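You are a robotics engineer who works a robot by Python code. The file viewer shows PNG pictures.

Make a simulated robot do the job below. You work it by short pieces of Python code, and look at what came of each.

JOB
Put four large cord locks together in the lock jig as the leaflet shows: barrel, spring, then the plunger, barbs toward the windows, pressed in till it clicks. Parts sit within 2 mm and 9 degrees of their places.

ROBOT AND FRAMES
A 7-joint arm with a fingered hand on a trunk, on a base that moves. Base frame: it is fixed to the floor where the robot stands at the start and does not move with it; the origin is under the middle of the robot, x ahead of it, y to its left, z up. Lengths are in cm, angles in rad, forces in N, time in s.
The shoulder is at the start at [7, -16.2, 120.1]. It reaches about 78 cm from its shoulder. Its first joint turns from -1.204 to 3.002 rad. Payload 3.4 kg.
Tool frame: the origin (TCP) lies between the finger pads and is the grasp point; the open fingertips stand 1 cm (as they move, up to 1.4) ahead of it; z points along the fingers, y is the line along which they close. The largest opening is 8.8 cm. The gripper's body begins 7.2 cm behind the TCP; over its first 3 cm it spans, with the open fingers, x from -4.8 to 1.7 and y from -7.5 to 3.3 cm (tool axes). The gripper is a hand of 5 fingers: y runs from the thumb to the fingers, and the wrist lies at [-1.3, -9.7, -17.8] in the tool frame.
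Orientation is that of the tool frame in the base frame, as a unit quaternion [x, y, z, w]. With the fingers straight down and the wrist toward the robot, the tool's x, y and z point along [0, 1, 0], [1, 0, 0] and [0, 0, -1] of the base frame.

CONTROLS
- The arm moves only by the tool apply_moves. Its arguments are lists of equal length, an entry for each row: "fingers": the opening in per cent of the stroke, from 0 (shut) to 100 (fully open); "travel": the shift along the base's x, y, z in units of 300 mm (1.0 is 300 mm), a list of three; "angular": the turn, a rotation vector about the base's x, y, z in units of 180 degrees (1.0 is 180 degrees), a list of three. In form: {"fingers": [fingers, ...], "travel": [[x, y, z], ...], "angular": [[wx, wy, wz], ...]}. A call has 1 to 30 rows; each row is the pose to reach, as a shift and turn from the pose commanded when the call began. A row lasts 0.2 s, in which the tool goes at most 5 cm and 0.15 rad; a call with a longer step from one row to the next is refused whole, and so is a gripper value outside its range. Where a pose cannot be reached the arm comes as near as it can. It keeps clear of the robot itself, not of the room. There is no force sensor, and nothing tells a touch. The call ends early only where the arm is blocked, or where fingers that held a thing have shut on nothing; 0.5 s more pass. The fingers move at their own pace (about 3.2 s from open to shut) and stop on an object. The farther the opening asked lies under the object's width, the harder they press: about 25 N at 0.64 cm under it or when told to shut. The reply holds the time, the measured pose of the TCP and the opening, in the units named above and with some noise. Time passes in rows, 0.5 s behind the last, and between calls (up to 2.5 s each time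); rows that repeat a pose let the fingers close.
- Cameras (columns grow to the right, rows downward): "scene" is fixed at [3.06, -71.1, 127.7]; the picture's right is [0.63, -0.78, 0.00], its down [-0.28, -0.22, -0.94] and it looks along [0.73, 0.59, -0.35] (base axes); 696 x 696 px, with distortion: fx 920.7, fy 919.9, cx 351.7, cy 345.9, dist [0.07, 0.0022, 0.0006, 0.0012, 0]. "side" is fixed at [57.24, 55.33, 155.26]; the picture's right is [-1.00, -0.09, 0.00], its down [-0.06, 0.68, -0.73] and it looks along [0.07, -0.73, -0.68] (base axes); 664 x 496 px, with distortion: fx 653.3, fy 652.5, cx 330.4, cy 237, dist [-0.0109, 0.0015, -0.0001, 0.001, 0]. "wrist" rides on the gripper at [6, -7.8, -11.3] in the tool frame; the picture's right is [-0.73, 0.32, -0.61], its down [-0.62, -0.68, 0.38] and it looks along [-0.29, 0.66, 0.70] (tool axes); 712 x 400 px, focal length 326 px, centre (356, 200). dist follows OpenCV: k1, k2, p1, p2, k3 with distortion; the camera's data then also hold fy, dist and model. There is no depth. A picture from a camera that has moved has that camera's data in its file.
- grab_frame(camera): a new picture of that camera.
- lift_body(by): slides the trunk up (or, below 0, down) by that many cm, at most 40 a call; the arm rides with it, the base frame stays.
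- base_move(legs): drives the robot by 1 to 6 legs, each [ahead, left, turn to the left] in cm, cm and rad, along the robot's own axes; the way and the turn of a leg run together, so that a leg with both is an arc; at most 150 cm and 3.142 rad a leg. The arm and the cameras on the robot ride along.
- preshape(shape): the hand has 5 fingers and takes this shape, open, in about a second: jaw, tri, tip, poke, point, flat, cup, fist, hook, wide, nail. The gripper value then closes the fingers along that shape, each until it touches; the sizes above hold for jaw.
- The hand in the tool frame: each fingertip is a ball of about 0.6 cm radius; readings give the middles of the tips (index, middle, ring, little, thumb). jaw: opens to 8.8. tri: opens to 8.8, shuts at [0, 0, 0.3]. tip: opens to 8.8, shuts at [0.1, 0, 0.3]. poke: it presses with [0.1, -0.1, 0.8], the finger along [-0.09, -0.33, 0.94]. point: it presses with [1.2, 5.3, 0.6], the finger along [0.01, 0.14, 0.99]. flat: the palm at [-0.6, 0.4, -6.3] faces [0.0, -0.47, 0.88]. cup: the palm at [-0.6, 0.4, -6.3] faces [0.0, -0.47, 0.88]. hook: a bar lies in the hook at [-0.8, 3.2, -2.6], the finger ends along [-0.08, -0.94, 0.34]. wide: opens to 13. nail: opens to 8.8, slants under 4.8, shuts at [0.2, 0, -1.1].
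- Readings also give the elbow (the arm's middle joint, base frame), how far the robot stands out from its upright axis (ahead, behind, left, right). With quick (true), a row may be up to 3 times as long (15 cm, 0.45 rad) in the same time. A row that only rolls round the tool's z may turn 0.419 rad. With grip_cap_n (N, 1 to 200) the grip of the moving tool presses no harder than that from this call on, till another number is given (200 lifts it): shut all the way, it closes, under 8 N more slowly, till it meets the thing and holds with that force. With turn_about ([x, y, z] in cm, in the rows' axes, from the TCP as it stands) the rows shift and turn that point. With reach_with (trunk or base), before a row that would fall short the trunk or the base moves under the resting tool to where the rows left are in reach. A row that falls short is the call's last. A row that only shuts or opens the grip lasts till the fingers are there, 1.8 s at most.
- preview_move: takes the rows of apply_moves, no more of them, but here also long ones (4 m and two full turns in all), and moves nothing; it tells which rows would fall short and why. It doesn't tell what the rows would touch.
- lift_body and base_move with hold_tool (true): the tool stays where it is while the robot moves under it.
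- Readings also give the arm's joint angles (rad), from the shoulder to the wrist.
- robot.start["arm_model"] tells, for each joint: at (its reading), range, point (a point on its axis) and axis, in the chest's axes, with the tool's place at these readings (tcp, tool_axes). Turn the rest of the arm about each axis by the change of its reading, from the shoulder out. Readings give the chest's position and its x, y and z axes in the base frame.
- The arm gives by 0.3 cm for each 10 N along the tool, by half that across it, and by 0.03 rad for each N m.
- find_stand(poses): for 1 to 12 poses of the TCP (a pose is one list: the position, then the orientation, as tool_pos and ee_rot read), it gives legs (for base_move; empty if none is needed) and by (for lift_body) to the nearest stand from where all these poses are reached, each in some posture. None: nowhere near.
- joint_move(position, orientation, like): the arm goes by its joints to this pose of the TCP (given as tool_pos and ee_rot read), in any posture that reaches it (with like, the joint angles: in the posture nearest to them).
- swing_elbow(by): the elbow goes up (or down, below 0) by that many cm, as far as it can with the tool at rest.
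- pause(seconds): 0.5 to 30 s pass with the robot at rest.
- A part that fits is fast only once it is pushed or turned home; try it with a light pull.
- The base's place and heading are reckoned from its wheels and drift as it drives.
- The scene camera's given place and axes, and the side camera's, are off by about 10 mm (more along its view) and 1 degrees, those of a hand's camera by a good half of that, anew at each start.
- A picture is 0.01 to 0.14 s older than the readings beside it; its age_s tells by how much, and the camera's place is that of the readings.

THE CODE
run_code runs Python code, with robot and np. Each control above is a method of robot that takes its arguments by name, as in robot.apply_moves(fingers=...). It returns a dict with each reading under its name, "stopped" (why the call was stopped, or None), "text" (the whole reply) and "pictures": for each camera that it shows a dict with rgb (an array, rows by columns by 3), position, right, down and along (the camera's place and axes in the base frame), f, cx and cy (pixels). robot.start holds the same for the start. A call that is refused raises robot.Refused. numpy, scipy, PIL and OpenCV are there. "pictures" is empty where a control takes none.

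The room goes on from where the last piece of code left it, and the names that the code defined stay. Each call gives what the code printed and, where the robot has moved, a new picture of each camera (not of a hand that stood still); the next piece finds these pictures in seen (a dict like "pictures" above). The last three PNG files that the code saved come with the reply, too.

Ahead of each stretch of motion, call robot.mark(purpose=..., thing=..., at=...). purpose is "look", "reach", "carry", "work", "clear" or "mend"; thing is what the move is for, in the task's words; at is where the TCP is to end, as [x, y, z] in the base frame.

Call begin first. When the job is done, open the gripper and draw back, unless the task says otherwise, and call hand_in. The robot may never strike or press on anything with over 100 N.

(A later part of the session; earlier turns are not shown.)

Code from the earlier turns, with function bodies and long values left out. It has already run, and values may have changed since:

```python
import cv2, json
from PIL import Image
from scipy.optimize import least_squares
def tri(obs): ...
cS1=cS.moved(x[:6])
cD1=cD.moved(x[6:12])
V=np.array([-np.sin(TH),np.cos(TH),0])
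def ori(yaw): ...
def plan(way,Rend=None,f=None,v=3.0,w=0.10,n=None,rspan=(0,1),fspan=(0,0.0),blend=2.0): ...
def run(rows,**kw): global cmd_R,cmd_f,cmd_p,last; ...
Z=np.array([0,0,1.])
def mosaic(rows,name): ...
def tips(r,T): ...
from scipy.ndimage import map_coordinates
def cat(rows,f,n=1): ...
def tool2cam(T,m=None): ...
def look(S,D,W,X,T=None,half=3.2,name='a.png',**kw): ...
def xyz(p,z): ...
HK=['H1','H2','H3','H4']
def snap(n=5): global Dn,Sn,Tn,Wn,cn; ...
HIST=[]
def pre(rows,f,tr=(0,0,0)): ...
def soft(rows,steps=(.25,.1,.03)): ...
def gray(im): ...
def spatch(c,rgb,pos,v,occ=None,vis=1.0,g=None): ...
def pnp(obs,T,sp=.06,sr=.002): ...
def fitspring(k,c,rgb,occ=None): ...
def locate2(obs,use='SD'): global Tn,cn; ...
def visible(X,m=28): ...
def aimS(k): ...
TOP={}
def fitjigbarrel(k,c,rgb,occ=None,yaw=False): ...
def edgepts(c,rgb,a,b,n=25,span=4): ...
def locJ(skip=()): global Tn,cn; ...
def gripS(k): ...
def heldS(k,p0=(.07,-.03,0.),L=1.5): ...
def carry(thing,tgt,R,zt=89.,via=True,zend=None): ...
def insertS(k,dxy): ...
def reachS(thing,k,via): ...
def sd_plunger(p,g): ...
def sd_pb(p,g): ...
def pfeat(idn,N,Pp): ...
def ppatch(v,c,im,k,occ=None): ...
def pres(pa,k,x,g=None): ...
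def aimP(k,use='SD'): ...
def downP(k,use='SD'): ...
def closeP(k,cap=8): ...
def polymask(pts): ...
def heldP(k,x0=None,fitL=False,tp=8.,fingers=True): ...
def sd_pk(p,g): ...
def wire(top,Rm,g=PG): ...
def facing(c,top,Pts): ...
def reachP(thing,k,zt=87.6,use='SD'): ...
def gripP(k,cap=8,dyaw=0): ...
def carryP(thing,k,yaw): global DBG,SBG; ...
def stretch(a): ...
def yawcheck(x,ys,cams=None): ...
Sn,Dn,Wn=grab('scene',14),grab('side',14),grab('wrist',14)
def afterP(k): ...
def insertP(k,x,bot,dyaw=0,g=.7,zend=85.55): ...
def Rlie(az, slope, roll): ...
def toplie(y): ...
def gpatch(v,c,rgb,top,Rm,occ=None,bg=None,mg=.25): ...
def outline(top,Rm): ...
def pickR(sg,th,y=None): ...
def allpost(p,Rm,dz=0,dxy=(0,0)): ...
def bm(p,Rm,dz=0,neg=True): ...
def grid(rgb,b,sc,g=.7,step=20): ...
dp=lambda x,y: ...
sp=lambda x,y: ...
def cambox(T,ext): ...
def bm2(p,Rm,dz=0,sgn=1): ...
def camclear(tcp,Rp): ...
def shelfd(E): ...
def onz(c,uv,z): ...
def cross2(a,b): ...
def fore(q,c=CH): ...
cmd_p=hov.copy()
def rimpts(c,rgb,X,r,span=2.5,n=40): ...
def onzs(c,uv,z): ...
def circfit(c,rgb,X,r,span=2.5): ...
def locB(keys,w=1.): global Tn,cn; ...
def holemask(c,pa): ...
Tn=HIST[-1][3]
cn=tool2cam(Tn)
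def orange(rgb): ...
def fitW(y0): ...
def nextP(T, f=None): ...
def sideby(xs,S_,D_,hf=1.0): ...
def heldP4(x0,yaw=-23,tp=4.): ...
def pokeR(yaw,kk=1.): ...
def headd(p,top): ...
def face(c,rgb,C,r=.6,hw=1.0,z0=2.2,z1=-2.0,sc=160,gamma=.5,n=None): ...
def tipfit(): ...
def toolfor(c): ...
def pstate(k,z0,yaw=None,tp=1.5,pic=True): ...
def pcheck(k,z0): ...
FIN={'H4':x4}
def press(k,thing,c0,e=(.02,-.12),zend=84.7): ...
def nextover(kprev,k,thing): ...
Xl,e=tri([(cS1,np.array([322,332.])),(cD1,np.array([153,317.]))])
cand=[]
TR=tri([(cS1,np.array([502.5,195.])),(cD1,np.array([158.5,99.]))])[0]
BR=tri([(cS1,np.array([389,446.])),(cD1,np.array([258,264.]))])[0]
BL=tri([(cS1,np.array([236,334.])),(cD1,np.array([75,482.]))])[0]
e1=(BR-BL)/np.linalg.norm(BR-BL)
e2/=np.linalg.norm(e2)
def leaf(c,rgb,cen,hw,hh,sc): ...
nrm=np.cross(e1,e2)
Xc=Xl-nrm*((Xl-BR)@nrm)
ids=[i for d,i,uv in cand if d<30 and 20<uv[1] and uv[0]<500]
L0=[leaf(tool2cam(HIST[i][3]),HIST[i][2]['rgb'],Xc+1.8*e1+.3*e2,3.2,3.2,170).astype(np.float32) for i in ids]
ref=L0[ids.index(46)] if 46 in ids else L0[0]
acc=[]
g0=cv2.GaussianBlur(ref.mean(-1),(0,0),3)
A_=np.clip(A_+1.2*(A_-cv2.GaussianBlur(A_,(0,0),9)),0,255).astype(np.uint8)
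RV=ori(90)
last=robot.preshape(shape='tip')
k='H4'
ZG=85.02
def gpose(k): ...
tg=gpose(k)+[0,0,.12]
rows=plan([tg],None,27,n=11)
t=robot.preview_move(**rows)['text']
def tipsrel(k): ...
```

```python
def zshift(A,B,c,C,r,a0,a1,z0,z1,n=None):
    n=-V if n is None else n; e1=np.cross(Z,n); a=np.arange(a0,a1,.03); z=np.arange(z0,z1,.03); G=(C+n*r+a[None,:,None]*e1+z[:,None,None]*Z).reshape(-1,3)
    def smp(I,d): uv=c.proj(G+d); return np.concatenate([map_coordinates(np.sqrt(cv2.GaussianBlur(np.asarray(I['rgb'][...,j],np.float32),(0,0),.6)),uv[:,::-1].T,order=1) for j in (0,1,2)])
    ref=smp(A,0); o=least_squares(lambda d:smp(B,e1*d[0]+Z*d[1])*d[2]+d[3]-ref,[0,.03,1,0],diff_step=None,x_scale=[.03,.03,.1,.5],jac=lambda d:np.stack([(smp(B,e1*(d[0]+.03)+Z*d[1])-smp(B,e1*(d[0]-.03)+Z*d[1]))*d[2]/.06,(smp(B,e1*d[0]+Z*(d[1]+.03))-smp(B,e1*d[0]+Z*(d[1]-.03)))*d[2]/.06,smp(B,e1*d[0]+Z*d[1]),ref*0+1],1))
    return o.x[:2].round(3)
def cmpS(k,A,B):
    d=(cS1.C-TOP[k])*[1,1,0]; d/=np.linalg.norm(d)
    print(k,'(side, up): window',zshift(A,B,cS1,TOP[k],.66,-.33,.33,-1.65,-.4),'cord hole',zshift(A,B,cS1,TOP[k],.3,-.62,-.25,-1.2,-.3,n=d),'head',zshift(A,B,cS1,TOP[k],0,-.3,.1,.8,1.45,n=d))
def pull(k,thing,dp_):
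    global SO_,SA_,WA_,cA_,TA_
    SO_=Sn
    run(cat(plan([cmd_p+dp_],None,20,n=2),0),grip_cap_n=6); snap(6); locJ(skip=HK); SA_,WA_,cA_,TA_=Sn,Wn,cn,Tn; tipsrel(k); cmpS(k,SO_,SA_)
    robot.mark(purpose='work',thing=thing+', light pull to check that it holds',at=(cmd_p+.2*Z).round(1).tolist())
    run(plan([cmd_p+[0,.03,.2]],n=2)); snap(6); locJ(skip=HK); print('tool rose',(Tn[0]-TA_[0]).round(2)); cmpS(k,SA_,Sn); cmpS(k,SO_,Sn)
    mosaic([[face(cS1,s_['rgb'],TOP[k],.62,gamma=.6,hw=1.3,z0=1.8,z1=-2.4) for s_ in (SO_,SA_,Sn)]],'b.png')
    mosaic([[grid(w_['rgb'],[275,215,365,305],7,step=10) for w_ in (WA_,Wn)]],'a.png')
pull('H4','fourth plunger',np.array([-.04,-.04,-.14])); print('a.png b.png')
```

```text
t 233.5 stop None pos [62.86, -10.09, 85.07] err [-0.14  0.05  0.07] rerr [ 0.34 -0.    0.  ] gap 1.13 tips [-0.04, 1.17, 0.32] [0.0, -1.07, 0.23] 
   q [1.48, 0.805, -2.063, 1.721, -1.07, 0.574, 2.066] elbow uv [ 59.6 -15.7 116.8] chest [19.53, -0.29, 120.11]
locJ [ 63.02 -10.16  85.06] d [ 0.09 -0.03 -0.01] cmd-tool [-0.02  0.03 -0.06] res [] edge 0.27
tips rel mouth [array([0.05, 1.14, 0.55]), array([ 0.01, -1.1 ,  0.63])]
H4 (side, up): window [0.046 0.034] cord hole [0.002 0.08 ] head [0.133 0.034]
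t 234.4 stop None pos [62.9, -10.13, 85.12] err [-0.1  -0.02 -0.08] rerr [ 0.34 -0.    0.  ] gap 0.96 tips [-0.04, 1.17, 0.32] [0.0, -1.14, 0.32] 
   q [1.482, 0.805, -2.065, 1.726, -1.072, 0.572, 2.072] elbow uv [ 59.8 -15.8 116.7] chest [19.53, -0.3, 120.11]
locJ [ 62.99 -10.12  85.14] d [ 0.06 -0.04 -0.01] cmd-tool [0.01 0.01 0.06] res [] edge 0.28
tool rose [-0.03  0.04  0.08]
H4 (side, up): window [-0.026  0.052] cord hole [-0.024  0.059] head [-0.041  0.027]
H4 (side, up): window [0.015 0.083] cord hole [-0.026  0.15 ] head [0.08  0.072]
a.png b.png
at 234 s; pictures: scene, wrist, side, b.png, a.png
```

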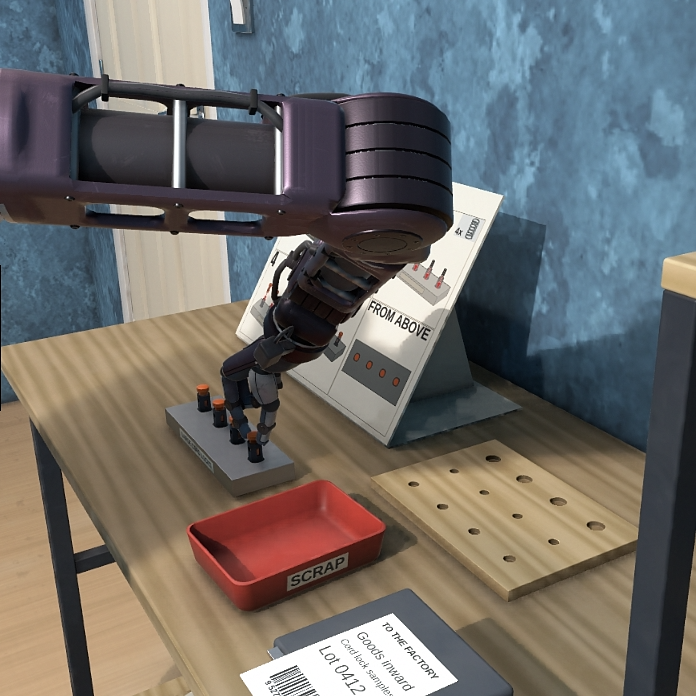

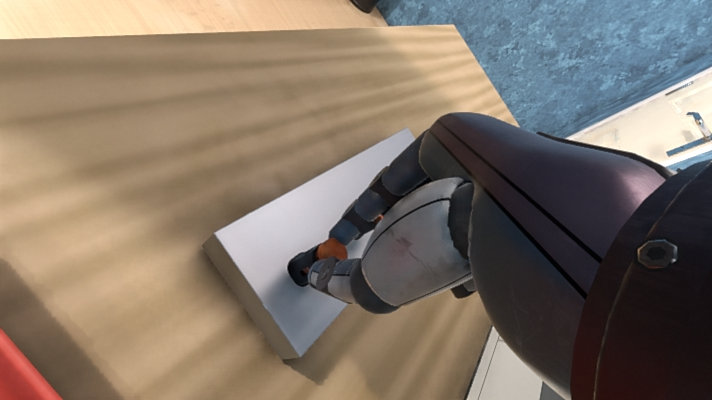

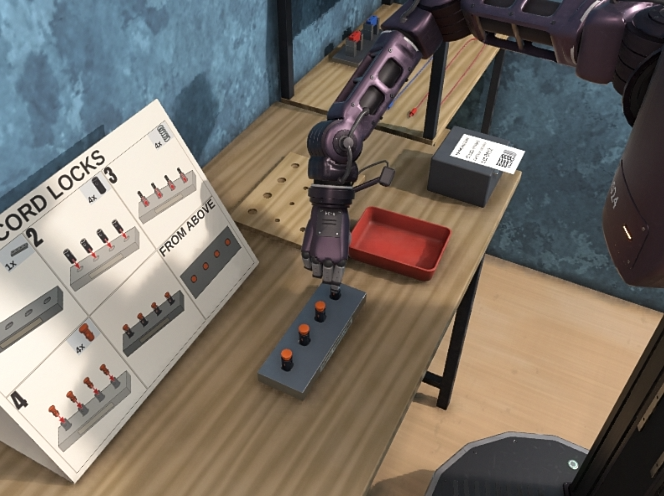

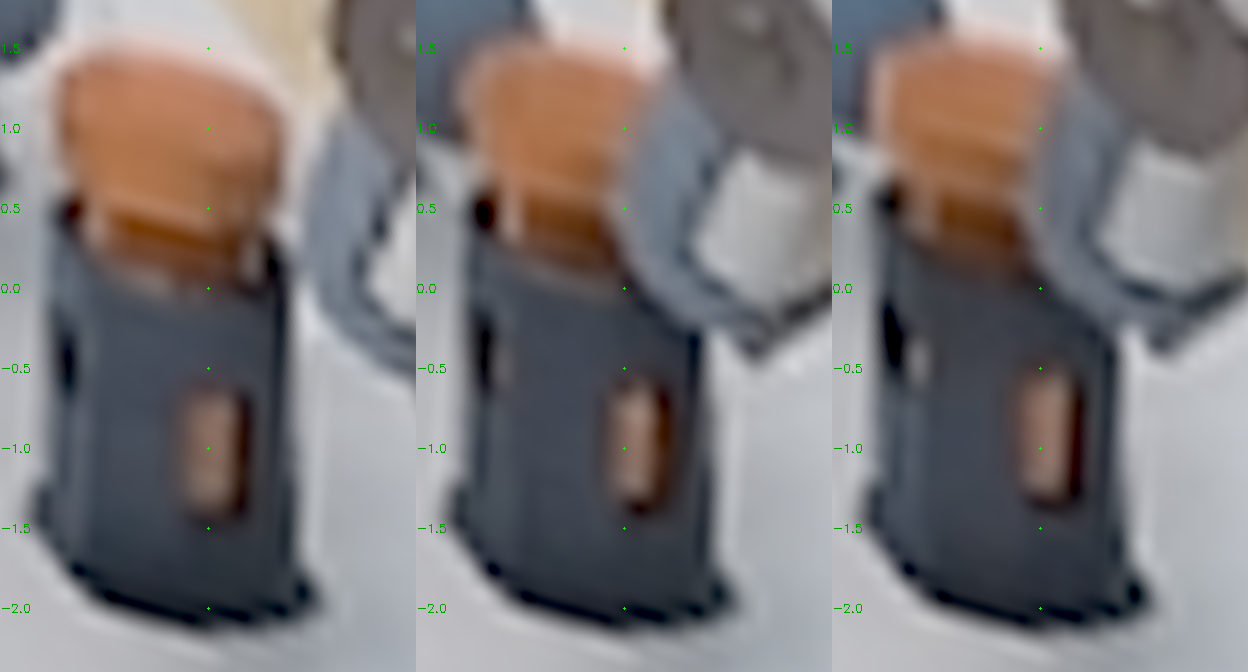

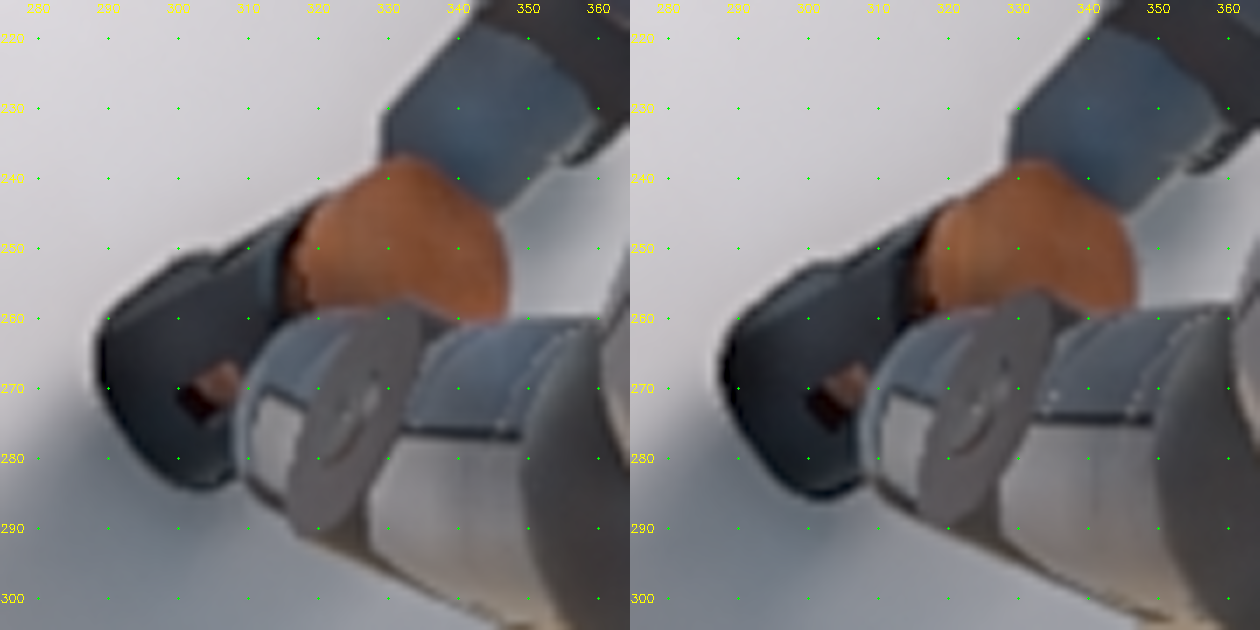

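```python
def setback_next(kp,k,thing,off=(0,0,.12)):
    robot.mark(purpose='reach',thing='head of the '+thing+', for a light pull',at=gpose(k).round(1).tolist())
    tg=gpose(k)+off; rows=soft(plan([xyz(cmd_p,86.8),xyz(tg,86.8),tg+.2*Z],None,27,v=1.5,blend=.7),(.15,.05))
    rows=pre(pre(rows,27,(0,0,-.22)),0,(0,0,-.22))
    t=robot.preview_move(**rows)['text']
    if not t.startswith('every'): print(t); return
    run(rows); snap(6); locJ(skip=HK); tipsrel(k); cmpS(kp,SO_,Sn)
    look(Sn,Dn,Wn,(TOP[k]+TOP[kp])/2+.2*Z,Tn,half=4.2,name='a.png',balls=list(zip(tips(last,Tn),[.56,.58])),circ=[(TOP[k]+.8*Z,.69),(TOP[kp]+.8*Z,.69)])
setback_next('H4','H3','third plunger',off=(-.03,.06,.12)); print('a.png')
```

```text
t 237.3 stop None pos [64.76, -5.61, 85.15] err [-0.04 -0.03  0.01] rerr [ 0.34 -0.    0.  ] gap 2.45 tips [-0.1, 1.76, 0.34] [-0.06, -1.8, 0.25] 
   q [1.48, 0.661, -2.053, 1.646, -1.073, 0.552, 2.152] elbow uv [ 60.9 -11.7 116.6] chest [19.54, -0.27, 120.11]
locJ [64.81 -5.69 85.21] d [ 0.02 -0.09 -0.01] cmd-tool [-0.01  0.11 -0.07] res [] edge 0.13
tips rel mouth [array([0.11, 1.75, 0.69]), array([ 0.07, -1.81,  0.77])]
H4 (side, up): window [ 0.04  -0.007] cord hole [-0.015  0.054] head [0.234 0.051]
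a.png
at 237 s; pictures: scene, wrist, side, a.png
```

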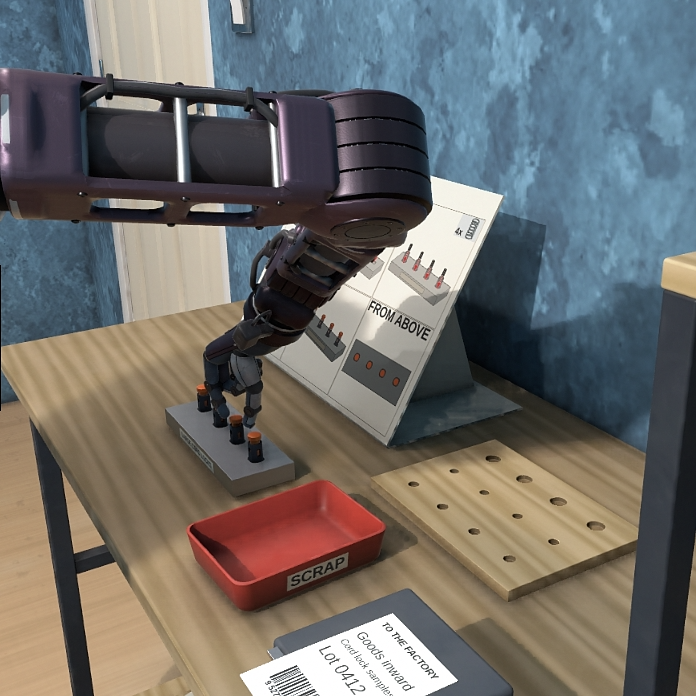

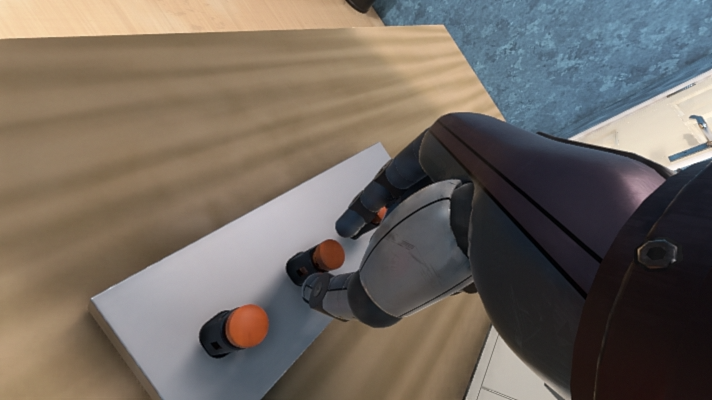

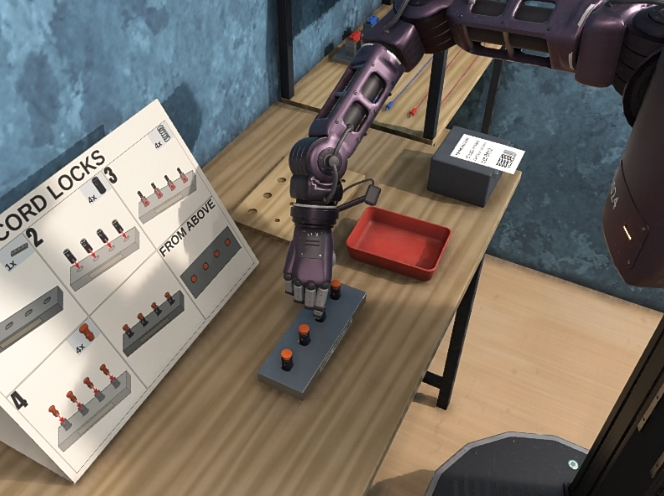

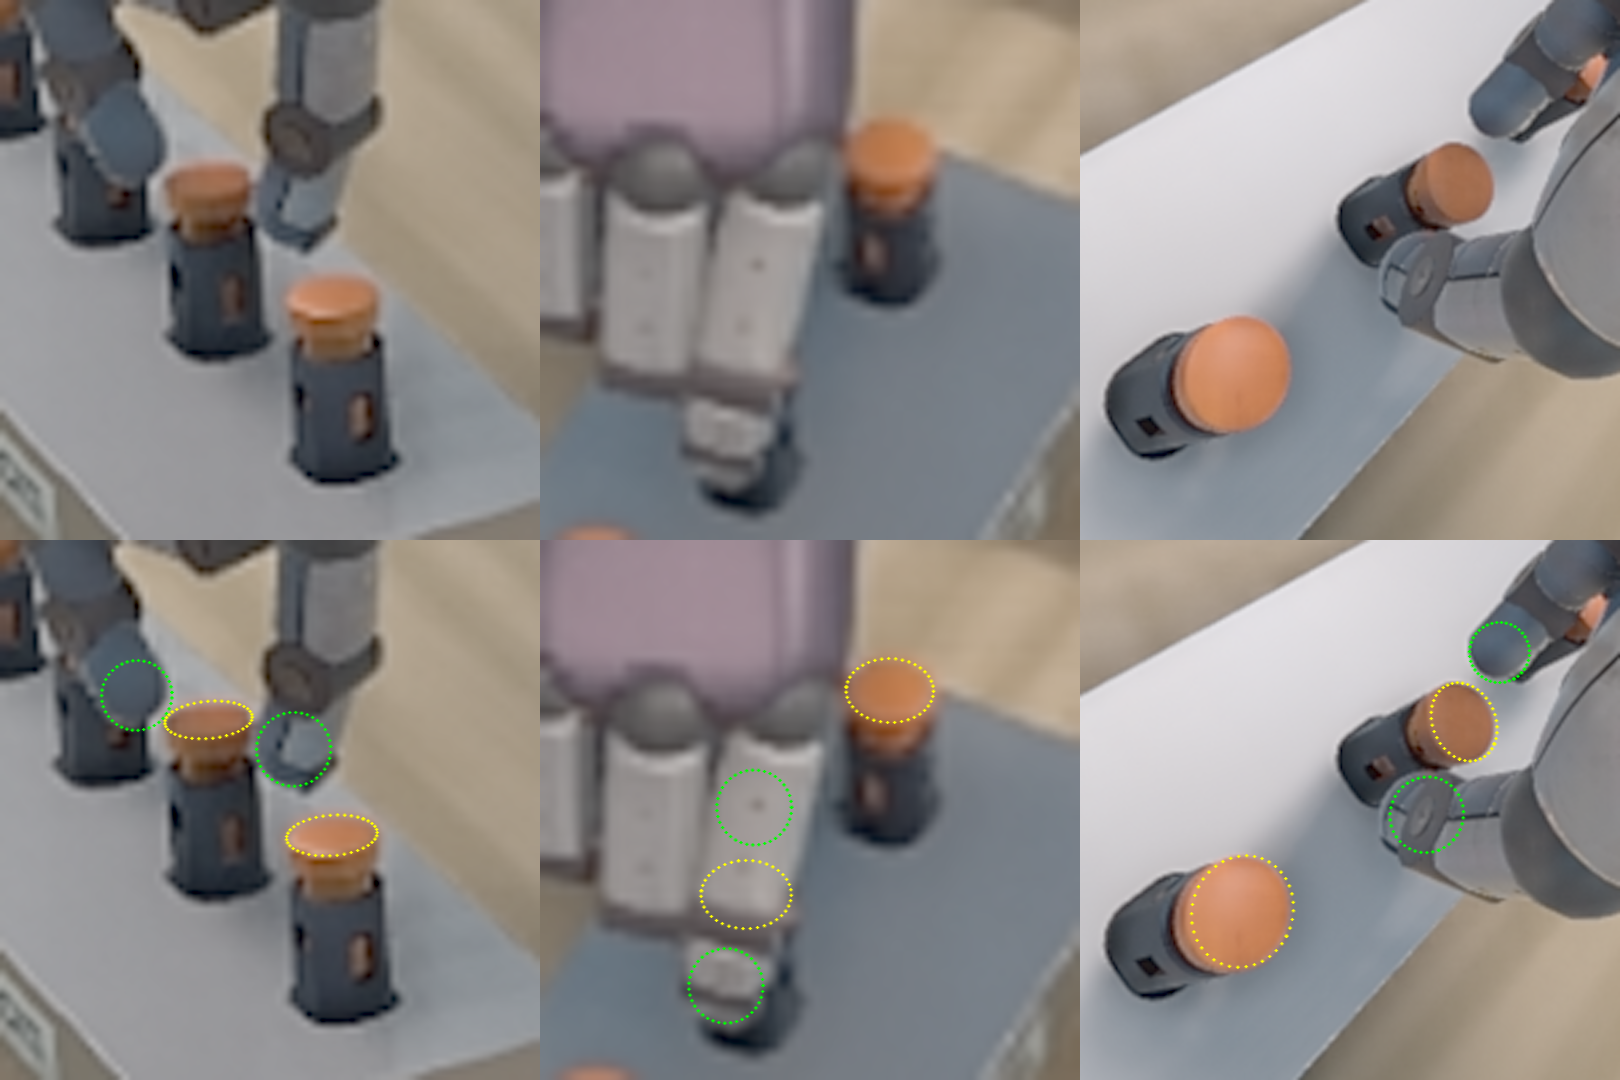

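```python
FIN['H4']=pstate('H4',85.02,pic=False)
def pull(k,thing,dp_,up=.24):
    global SO_,SA_,WA_,cA_,TA_
    SO_=Sn
    run(cat(plan([cmd_p+dp_],None,20,n=2),0),grip_cap_n=6); snap(6); locJ(skip=HK); SA_,WA_,cA_,TA_=Sn,Wn,cn,Tn; tipsrel(k); cmpS(k,SO_,SA_)
    robot.mark(purpose='work',thing=thing+', light pull to check that it holds',at=(cmd_p+up*Z).round(1).tolist())
    run(plan([cmd_p+[0,.02,up]],n=2)); snap(6); locJ(skip=HK); print('tool rose',(Tn[0]-TA_[0]).round(2)); cmpS(k,SA_,Sn); cmpS(k,SO_,Sn)
    mosaic([[face(cS1,s_['rgb'],TOP[k],.62,gamma=.6,hw=1.3,z0=1.8,z1=-2.4) for s_ in (SO_,SA_,Sn)]],'b.png')
    mosaic([[grid(w_['rgb'],[275,215,365,305],7,step=10) for w_ in (WA_,Wn)]],'a.png')
pull('H3','third plunger',np.array([-.05,0,-.15])); print('a.png b.png')
```

```text
H4 top-mouth [-0.04 -0.04  0.83] z 85.02 tilt [-0.1 -2. ] rms 1.03
t 238.8 stop None pos [64.83, -5.51, 85.08] err [0.08 0.07 0.09] rerr [ 0.34 -0.    0.  ] gap 1.61 tips [0.06, 1.15, 0.16] [0.05, -1.08, 0.2] 
   q [1.475, 0.66, -2.054, 1.644, -1.075, 0.548, 2.152] elbow uv [ 60.8 -11.6 116.5] chest [19.53, -0.27, 120.11]
locJ [64.81 -5.56 85.07] d [ 0.   -0.05 -0.03] cmd-tool [-0.06 -0.01 -0.08] res [] edge 0.44
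tips rel mouth [array([-0.05,  1.26,  0.74]), array([-0.04, -0.97,  0.69])]
H3 (side, up): window [-0.033  0.142] cord hole [-0.007  0.041] head [0.031 0.074]
t 239.6 stop None pos [64.74, -5.52, 85.3] err [-0.01  0.04  0.07] rerr [ 0.34 -0.    0.  ] gap 1.6 tips [0.1, 1.02, 0.15] [0.05, -1.08, 0.2] 
   q [1.482, 0.66, -2.056, 1.649, -1.077, 0.55, 2.159] elbow uv [ 60.7 -11.8 116.8] chest [19.55, -0.27, 120.11]
locJ [64.77 -5.59 85.26] d [ 0.04 -0.06 -0.02] cmd-tool [-0.02  0.03 -0.03] res [] edge 0.23
tool rose [-0.04 -0.03  0.18]
H3 (side, up): window [0.005 0.129] cord hole [-0.005  0.151] head [-0.08   0.192]
H3 (side, up): window [-0.029  0.298] cord hole [0.007 0.179] head [-0.048  0.259]
a.png b.png
at 240 s; pictures: scene, wrist, side, b.png, a.png
```

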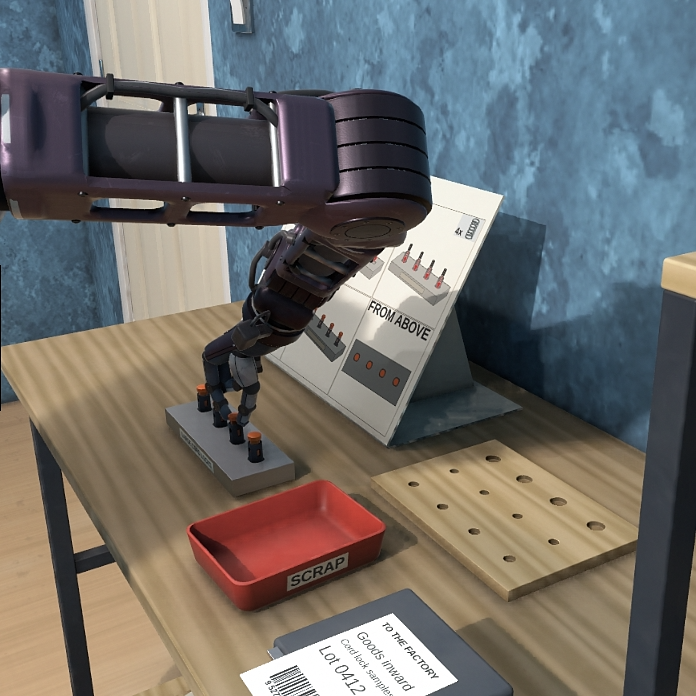

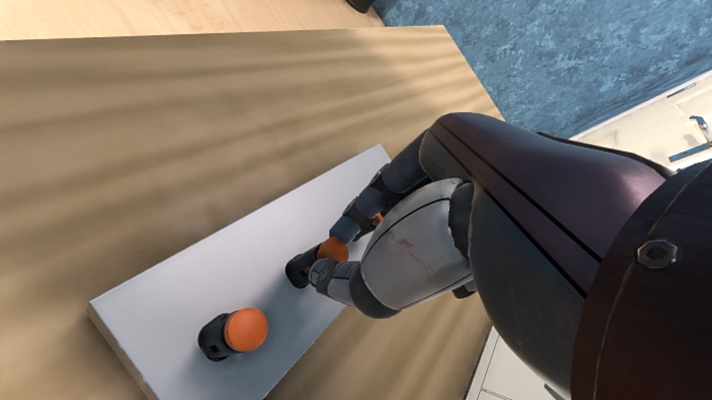

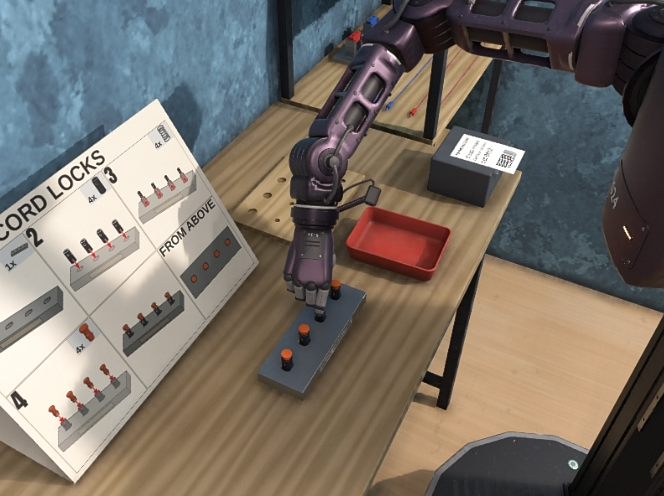

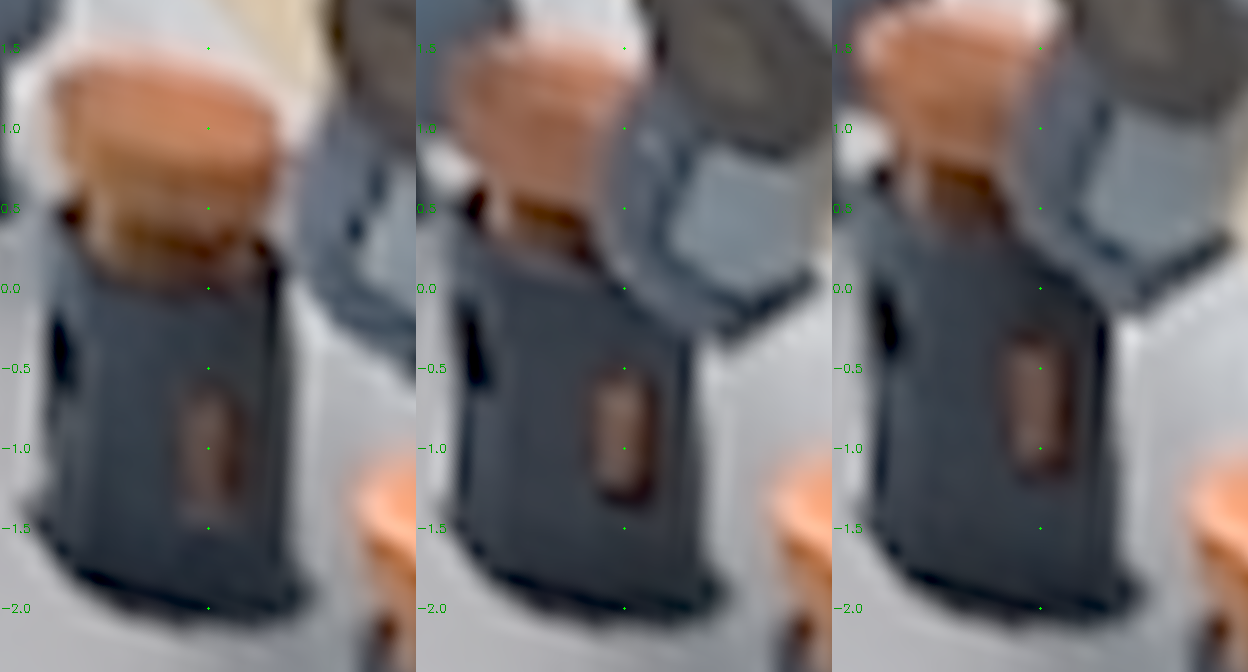

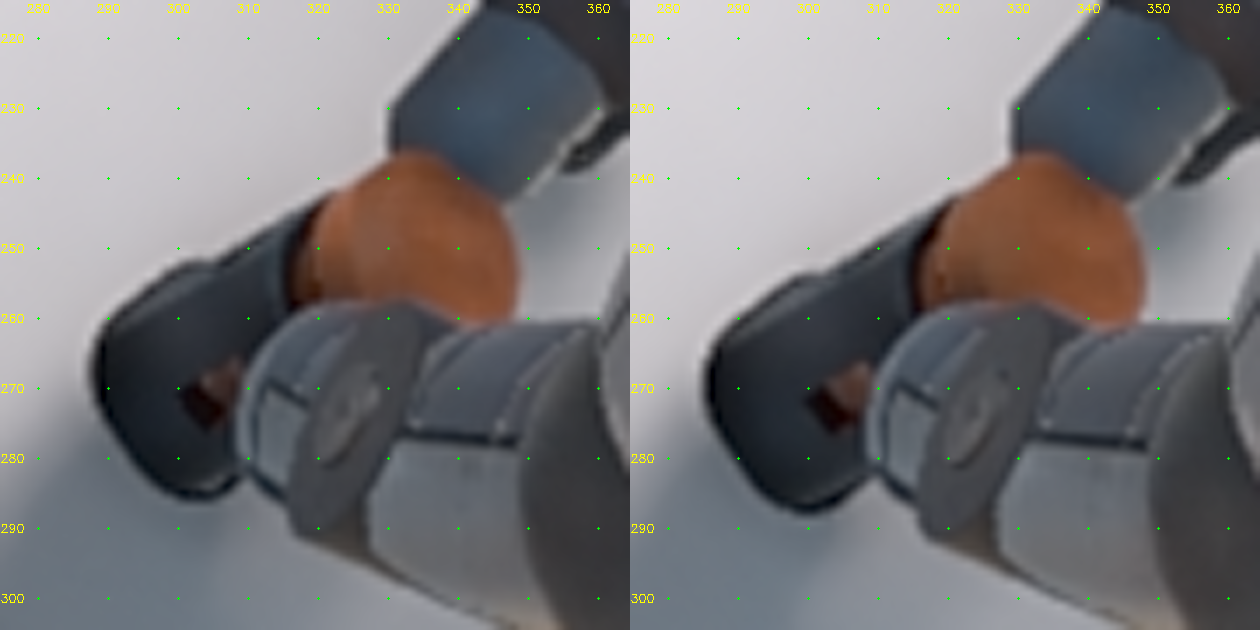

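```python
def setback_next(kp,k,thing,off=(0,0,.12),dn=.22):
    robot.mark(purpose='reach',thing='head of the '+thing+', for a light pull',at=gpose(k).round(1).tolist())
    tg=gpose(k)+off; rows=soft(plan([xyz(cmd_p,86.8),xyz(tg,86.8),tg+.2*Z],None,27,v=1.5,blend=.7),(.15,.05))
    rows=pre(pre(rows,27,(0,-.03,-dn)),0,(0,-.03,-dn))
    t=robot.preview_move(**rows)['text']
    if not t.startswith('every'): print(t); return
    run(rows); snap(6); locJ(skip=HK); tipsrel(k); cmpS(kp,SO_,Sn); FIN[kp]=pstate(kp,85.02,pic=False)
    look(Sn,Dn,Wn,(TOP[k]+TOP[kp])/2+.2*Z,Tn,half=4.2,name='a.png',balls=list(zip(tips(last,Tn),[.56,.58])),circ=[(TOP[k]+.8*Z,.69),(TOP[kp]+.8*Z,.69)])
setback_next('H3','H2','second plunger',off=(-.03,0,.1),dn=.33); print('a.png')
```

```text
t 242.6 stop None pos [66.62, -1.1, 85.16] err [0.1  0.08 0.04] rerr [ 0.34 -0.    0.  ] gap 2.61 tips [0.04, 1.84, 0.3] [0.04, -1.8, 0.2] 
   q [1.471, 0.522, -2.035, 1.543, -1.061, 0.55, 2.204] elbow uv [ 61.   -7.3 116.3] chest [19.55, -0.25, 120.11]
locJ [66.59 -1.16 85.21] d [-0. -0. -0.] cmd-tool [-0.07 -0.01 -0.09] res [] edge 0.08
tips rel mouth [array([0.03, 1.89, 0.72]), array([ 0.03, -1.75,  0.81])]
H3 (side, up): window [0.066 0.107] cord hole [0.025 0.015] head [ 0.236 -0.   ]
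H3 top-mouth [-0.03 -0.05  0.82] z 85.0 tilt [-0.9 -0. ] rms 0.95
a.png
at 243 s; pictures: scene, wrist, side, a.png
```

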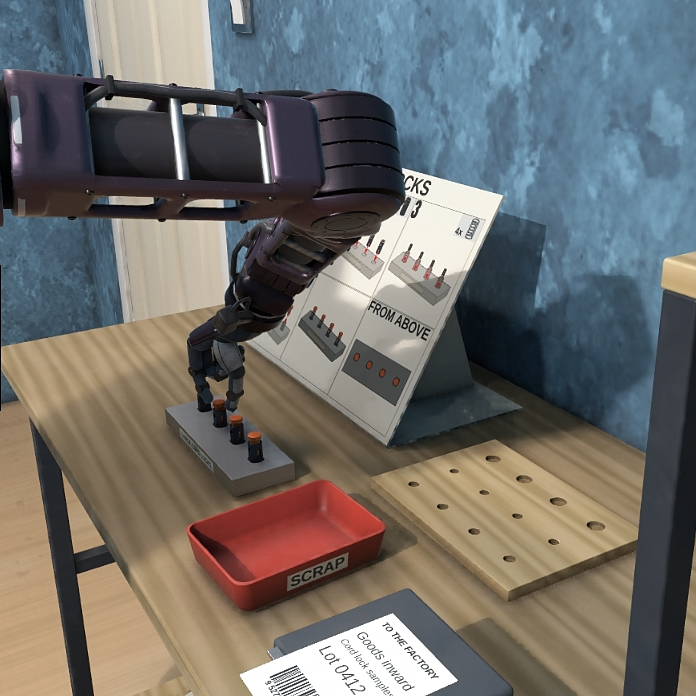

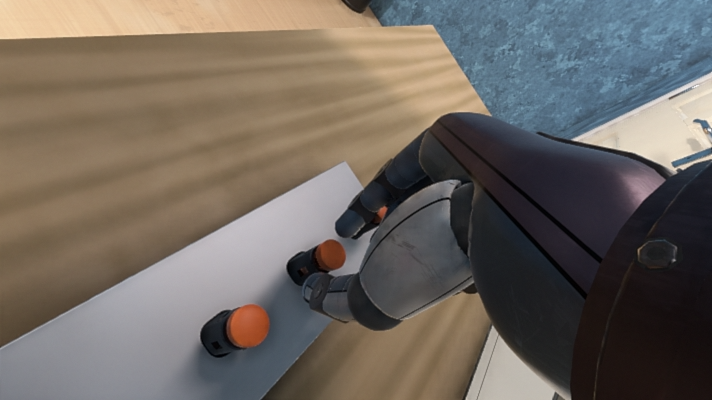

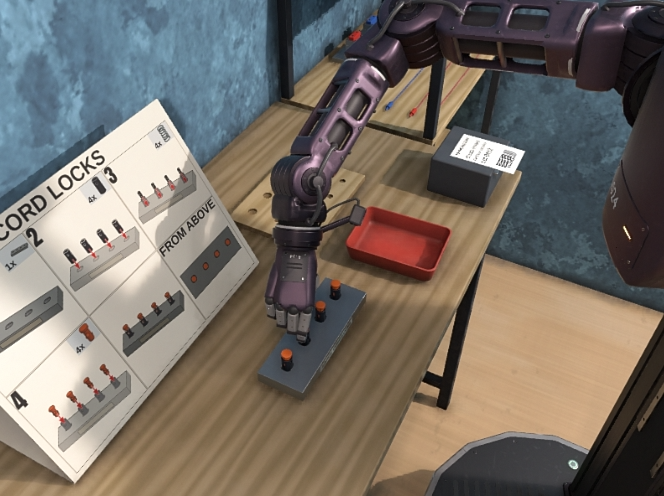

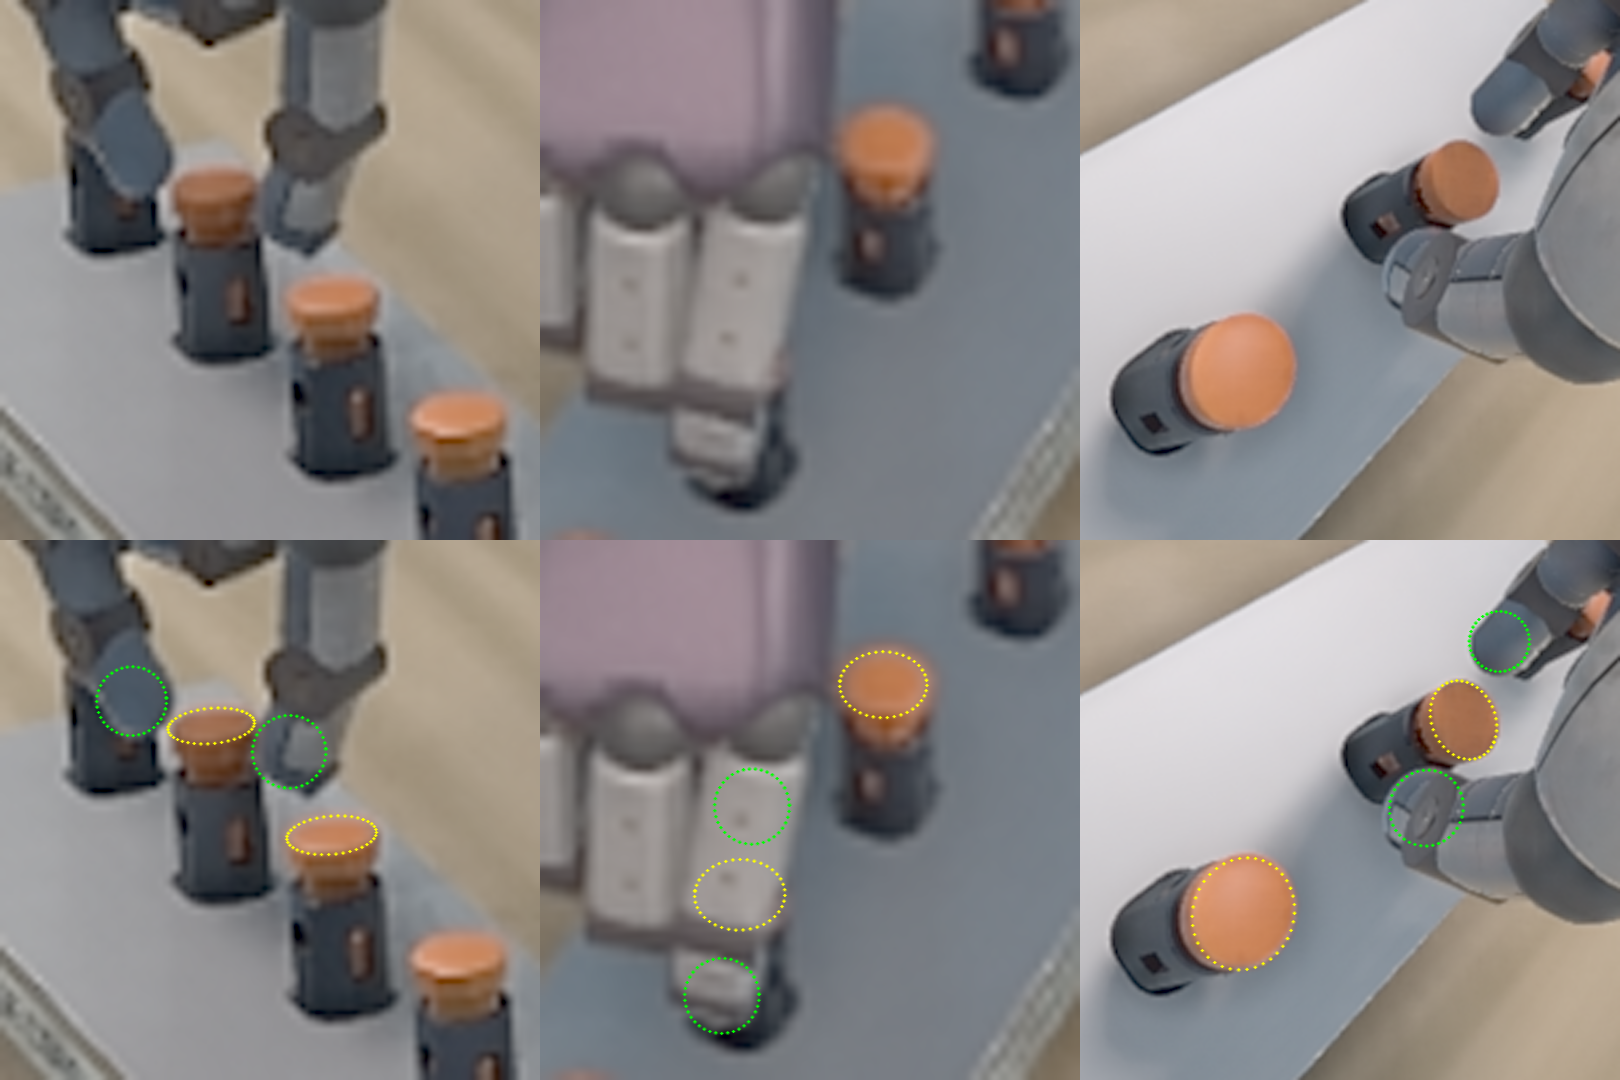

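```python
pull('H2','second plunger',np.array([0,-.08,-.18]),up=.19); print('a.png b.png')
```

```text
t 244.3 stop None pos [66.59, -1.27, 85.12] err [ 0.07 -0.01  0.18] rerr [ 0.34 -0.    0.  ] gap 1.4 tips [0.03, 1.11, 0.34] [0.09, -1.21, 0.33] 
   q [1.466, 0.52, -2.035, 1.539, -1.061, 0.548, 2.203] elbow uv [ 61.1  -7.1 116.2] chest [19.54, -0.24, 120.11]
locJ [66.55 -1.23 85.1 ] d [-0.03  0.01 -0.02] cmd-tool [-0.04 -0.03 -0.16] res [] edge 0.21
tips rel mouth [array([0.01, 1.1 , 0.57]), array([-0.05, -1.22,  0.57])]
H2 (side, up): window [ 0.005 -0.005] cord hole [-0.019 -0.083] head [ 0.11  -0.006]
t 245.2 stop None pos [66.55, -1.27, 85.1] err [ 0.03 -0.03 -0.03] rerr [ 0.34 -0.    0.  ] gap 1.29 tips [0.03, 1.11, 0.34] [0.03, -1.04, 0.21] 
   q [1.47, 0.522, -2.035, 1.543, -1.059, 0.55, 2.203] elbow uv [ 61.2  -7.5 116.4] chest [19.55, -0.25, 120.11]
locJ [66.57 -1.25 85.15] d [ 0.01 -0.    0.01] cmd-tool [-0.06  0.01 -0.02] res [] edge 0.13
tool rose [ 0.02 -0.02  0.06]
H2 (side, up): window [-0.01  -0.028] cord hole [0.013 0.156] head [0.031 0.071]
H2 (side, up): window [ 0.027 -0.015] cord hole [-0.007  0.082] head [0.154 0.075]
a.png b.png
at 245 s; pictures: scene, wrist, side, b.png, a.png
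```

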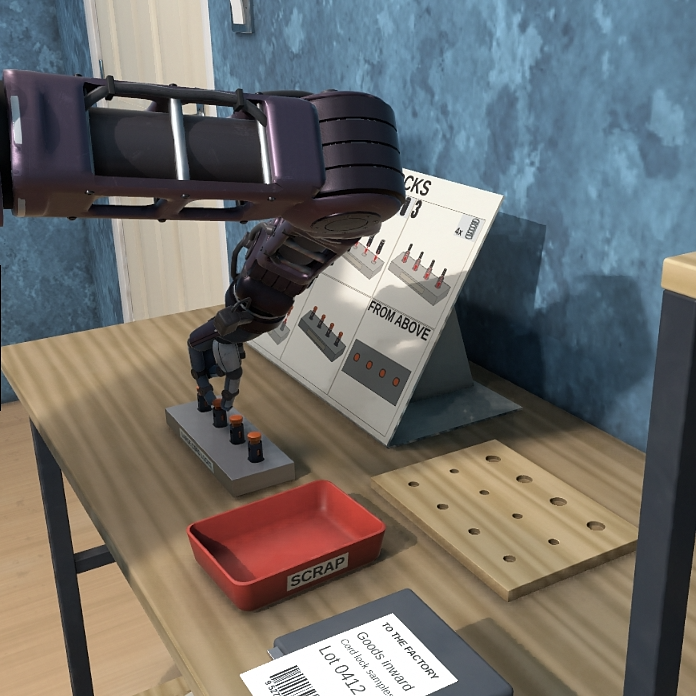

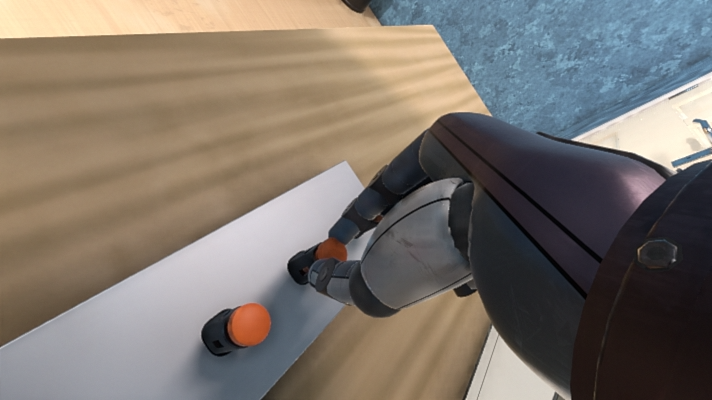

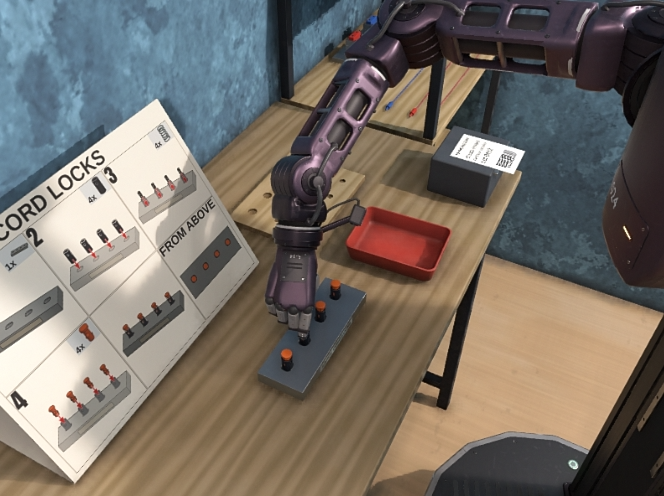

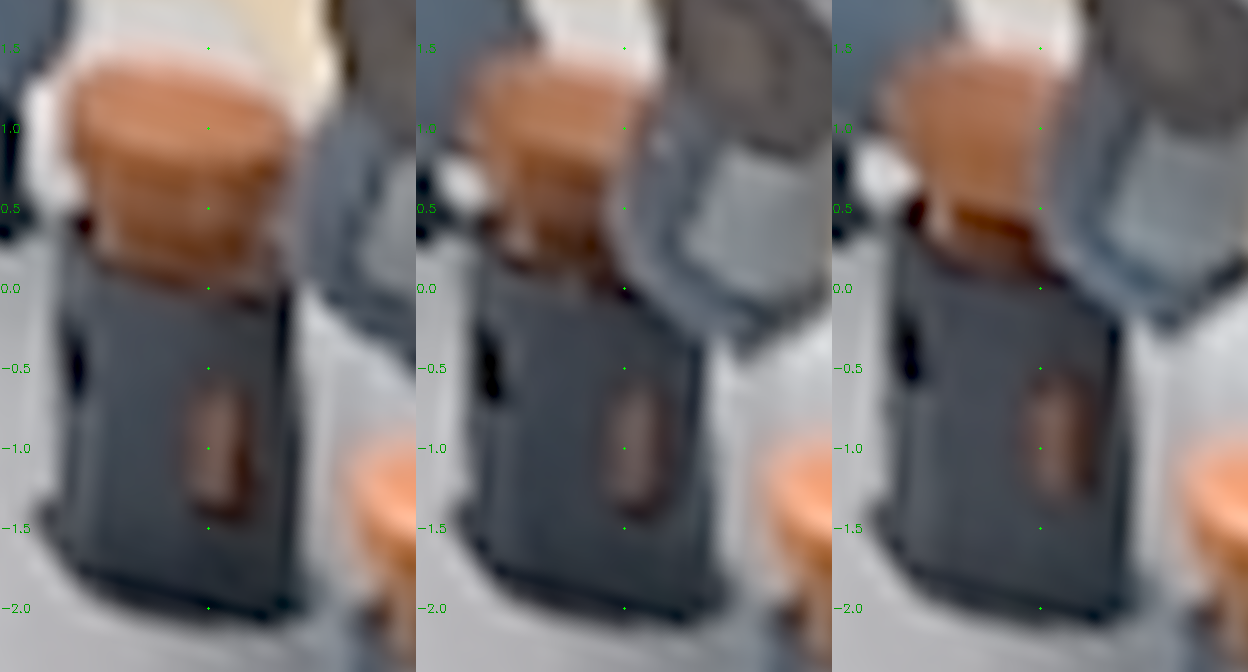

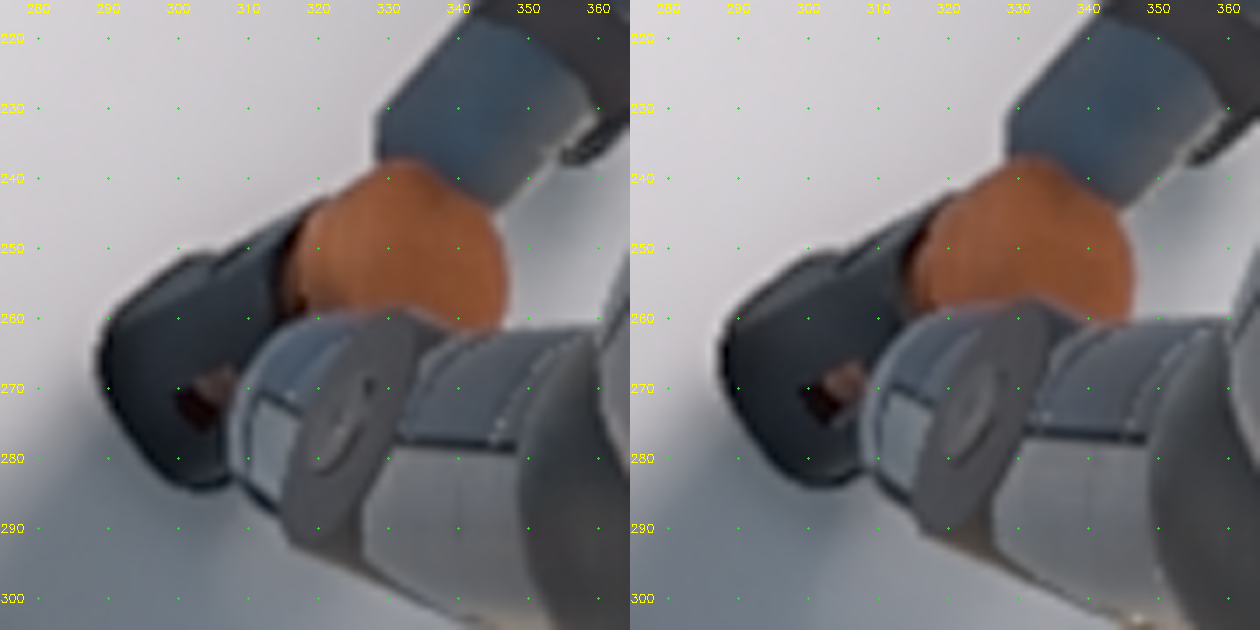

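```python
k='H2'; run(plan([cmd_p+[0,0,.08]],n=1)); snap(6); locJ(skip=HK); print('tool rose',(Tn[0]-TA_[0]).round(2)); cmpS(k,SA_,Sn); cmpS(k,SO_,Sn)
mosaic([[face(cS1,s_['rgb'],TOP[k],.62,gamma=.6,hw=1.3,z0=1.8,z1=-2.4) for s_ in (SO_,SA_,Sn)]],'b.png')
mosaic([[grid(w_['rgb'],[275,215,365,305],7,step=10) for w_ in (WA_,Wn)]],'a.png')
```

```text
t 245.6 stop None pos [66.56, -1.27, 85.12] err [ 0.04 -0.03 -0.09] rerr [ 0.34 -0.    0.  ] gap 1.29 tips [0.03, 1.11, 0.34] [0.03, -1.04, 0.21] 
   q [1.47, 0.522, -2.035, 1.543, -1.059, 0.55, 2.203] elbow uv [ 61.2  -7.5 116.4] chest [19.55, -0.25, 120.11]
locJ [66.57 -1.25 85.17] d [0.01 0.   0.01] cmd-tool [-0.06  0.01  0.04] res [] edge 0.14
tool rose [ 0.02 -0.02  0.08]
H2 (side, up): window [-0.018  0.01 ] cord hole [0.011 0.159] head [0.036 0.081]
H2 (side, up): window [0.023 0.027] cord hole [-0.009  0.085] head [0.151 0.084]
at 246 s; pictures: scene, wrist, side, b.png, a.png
```

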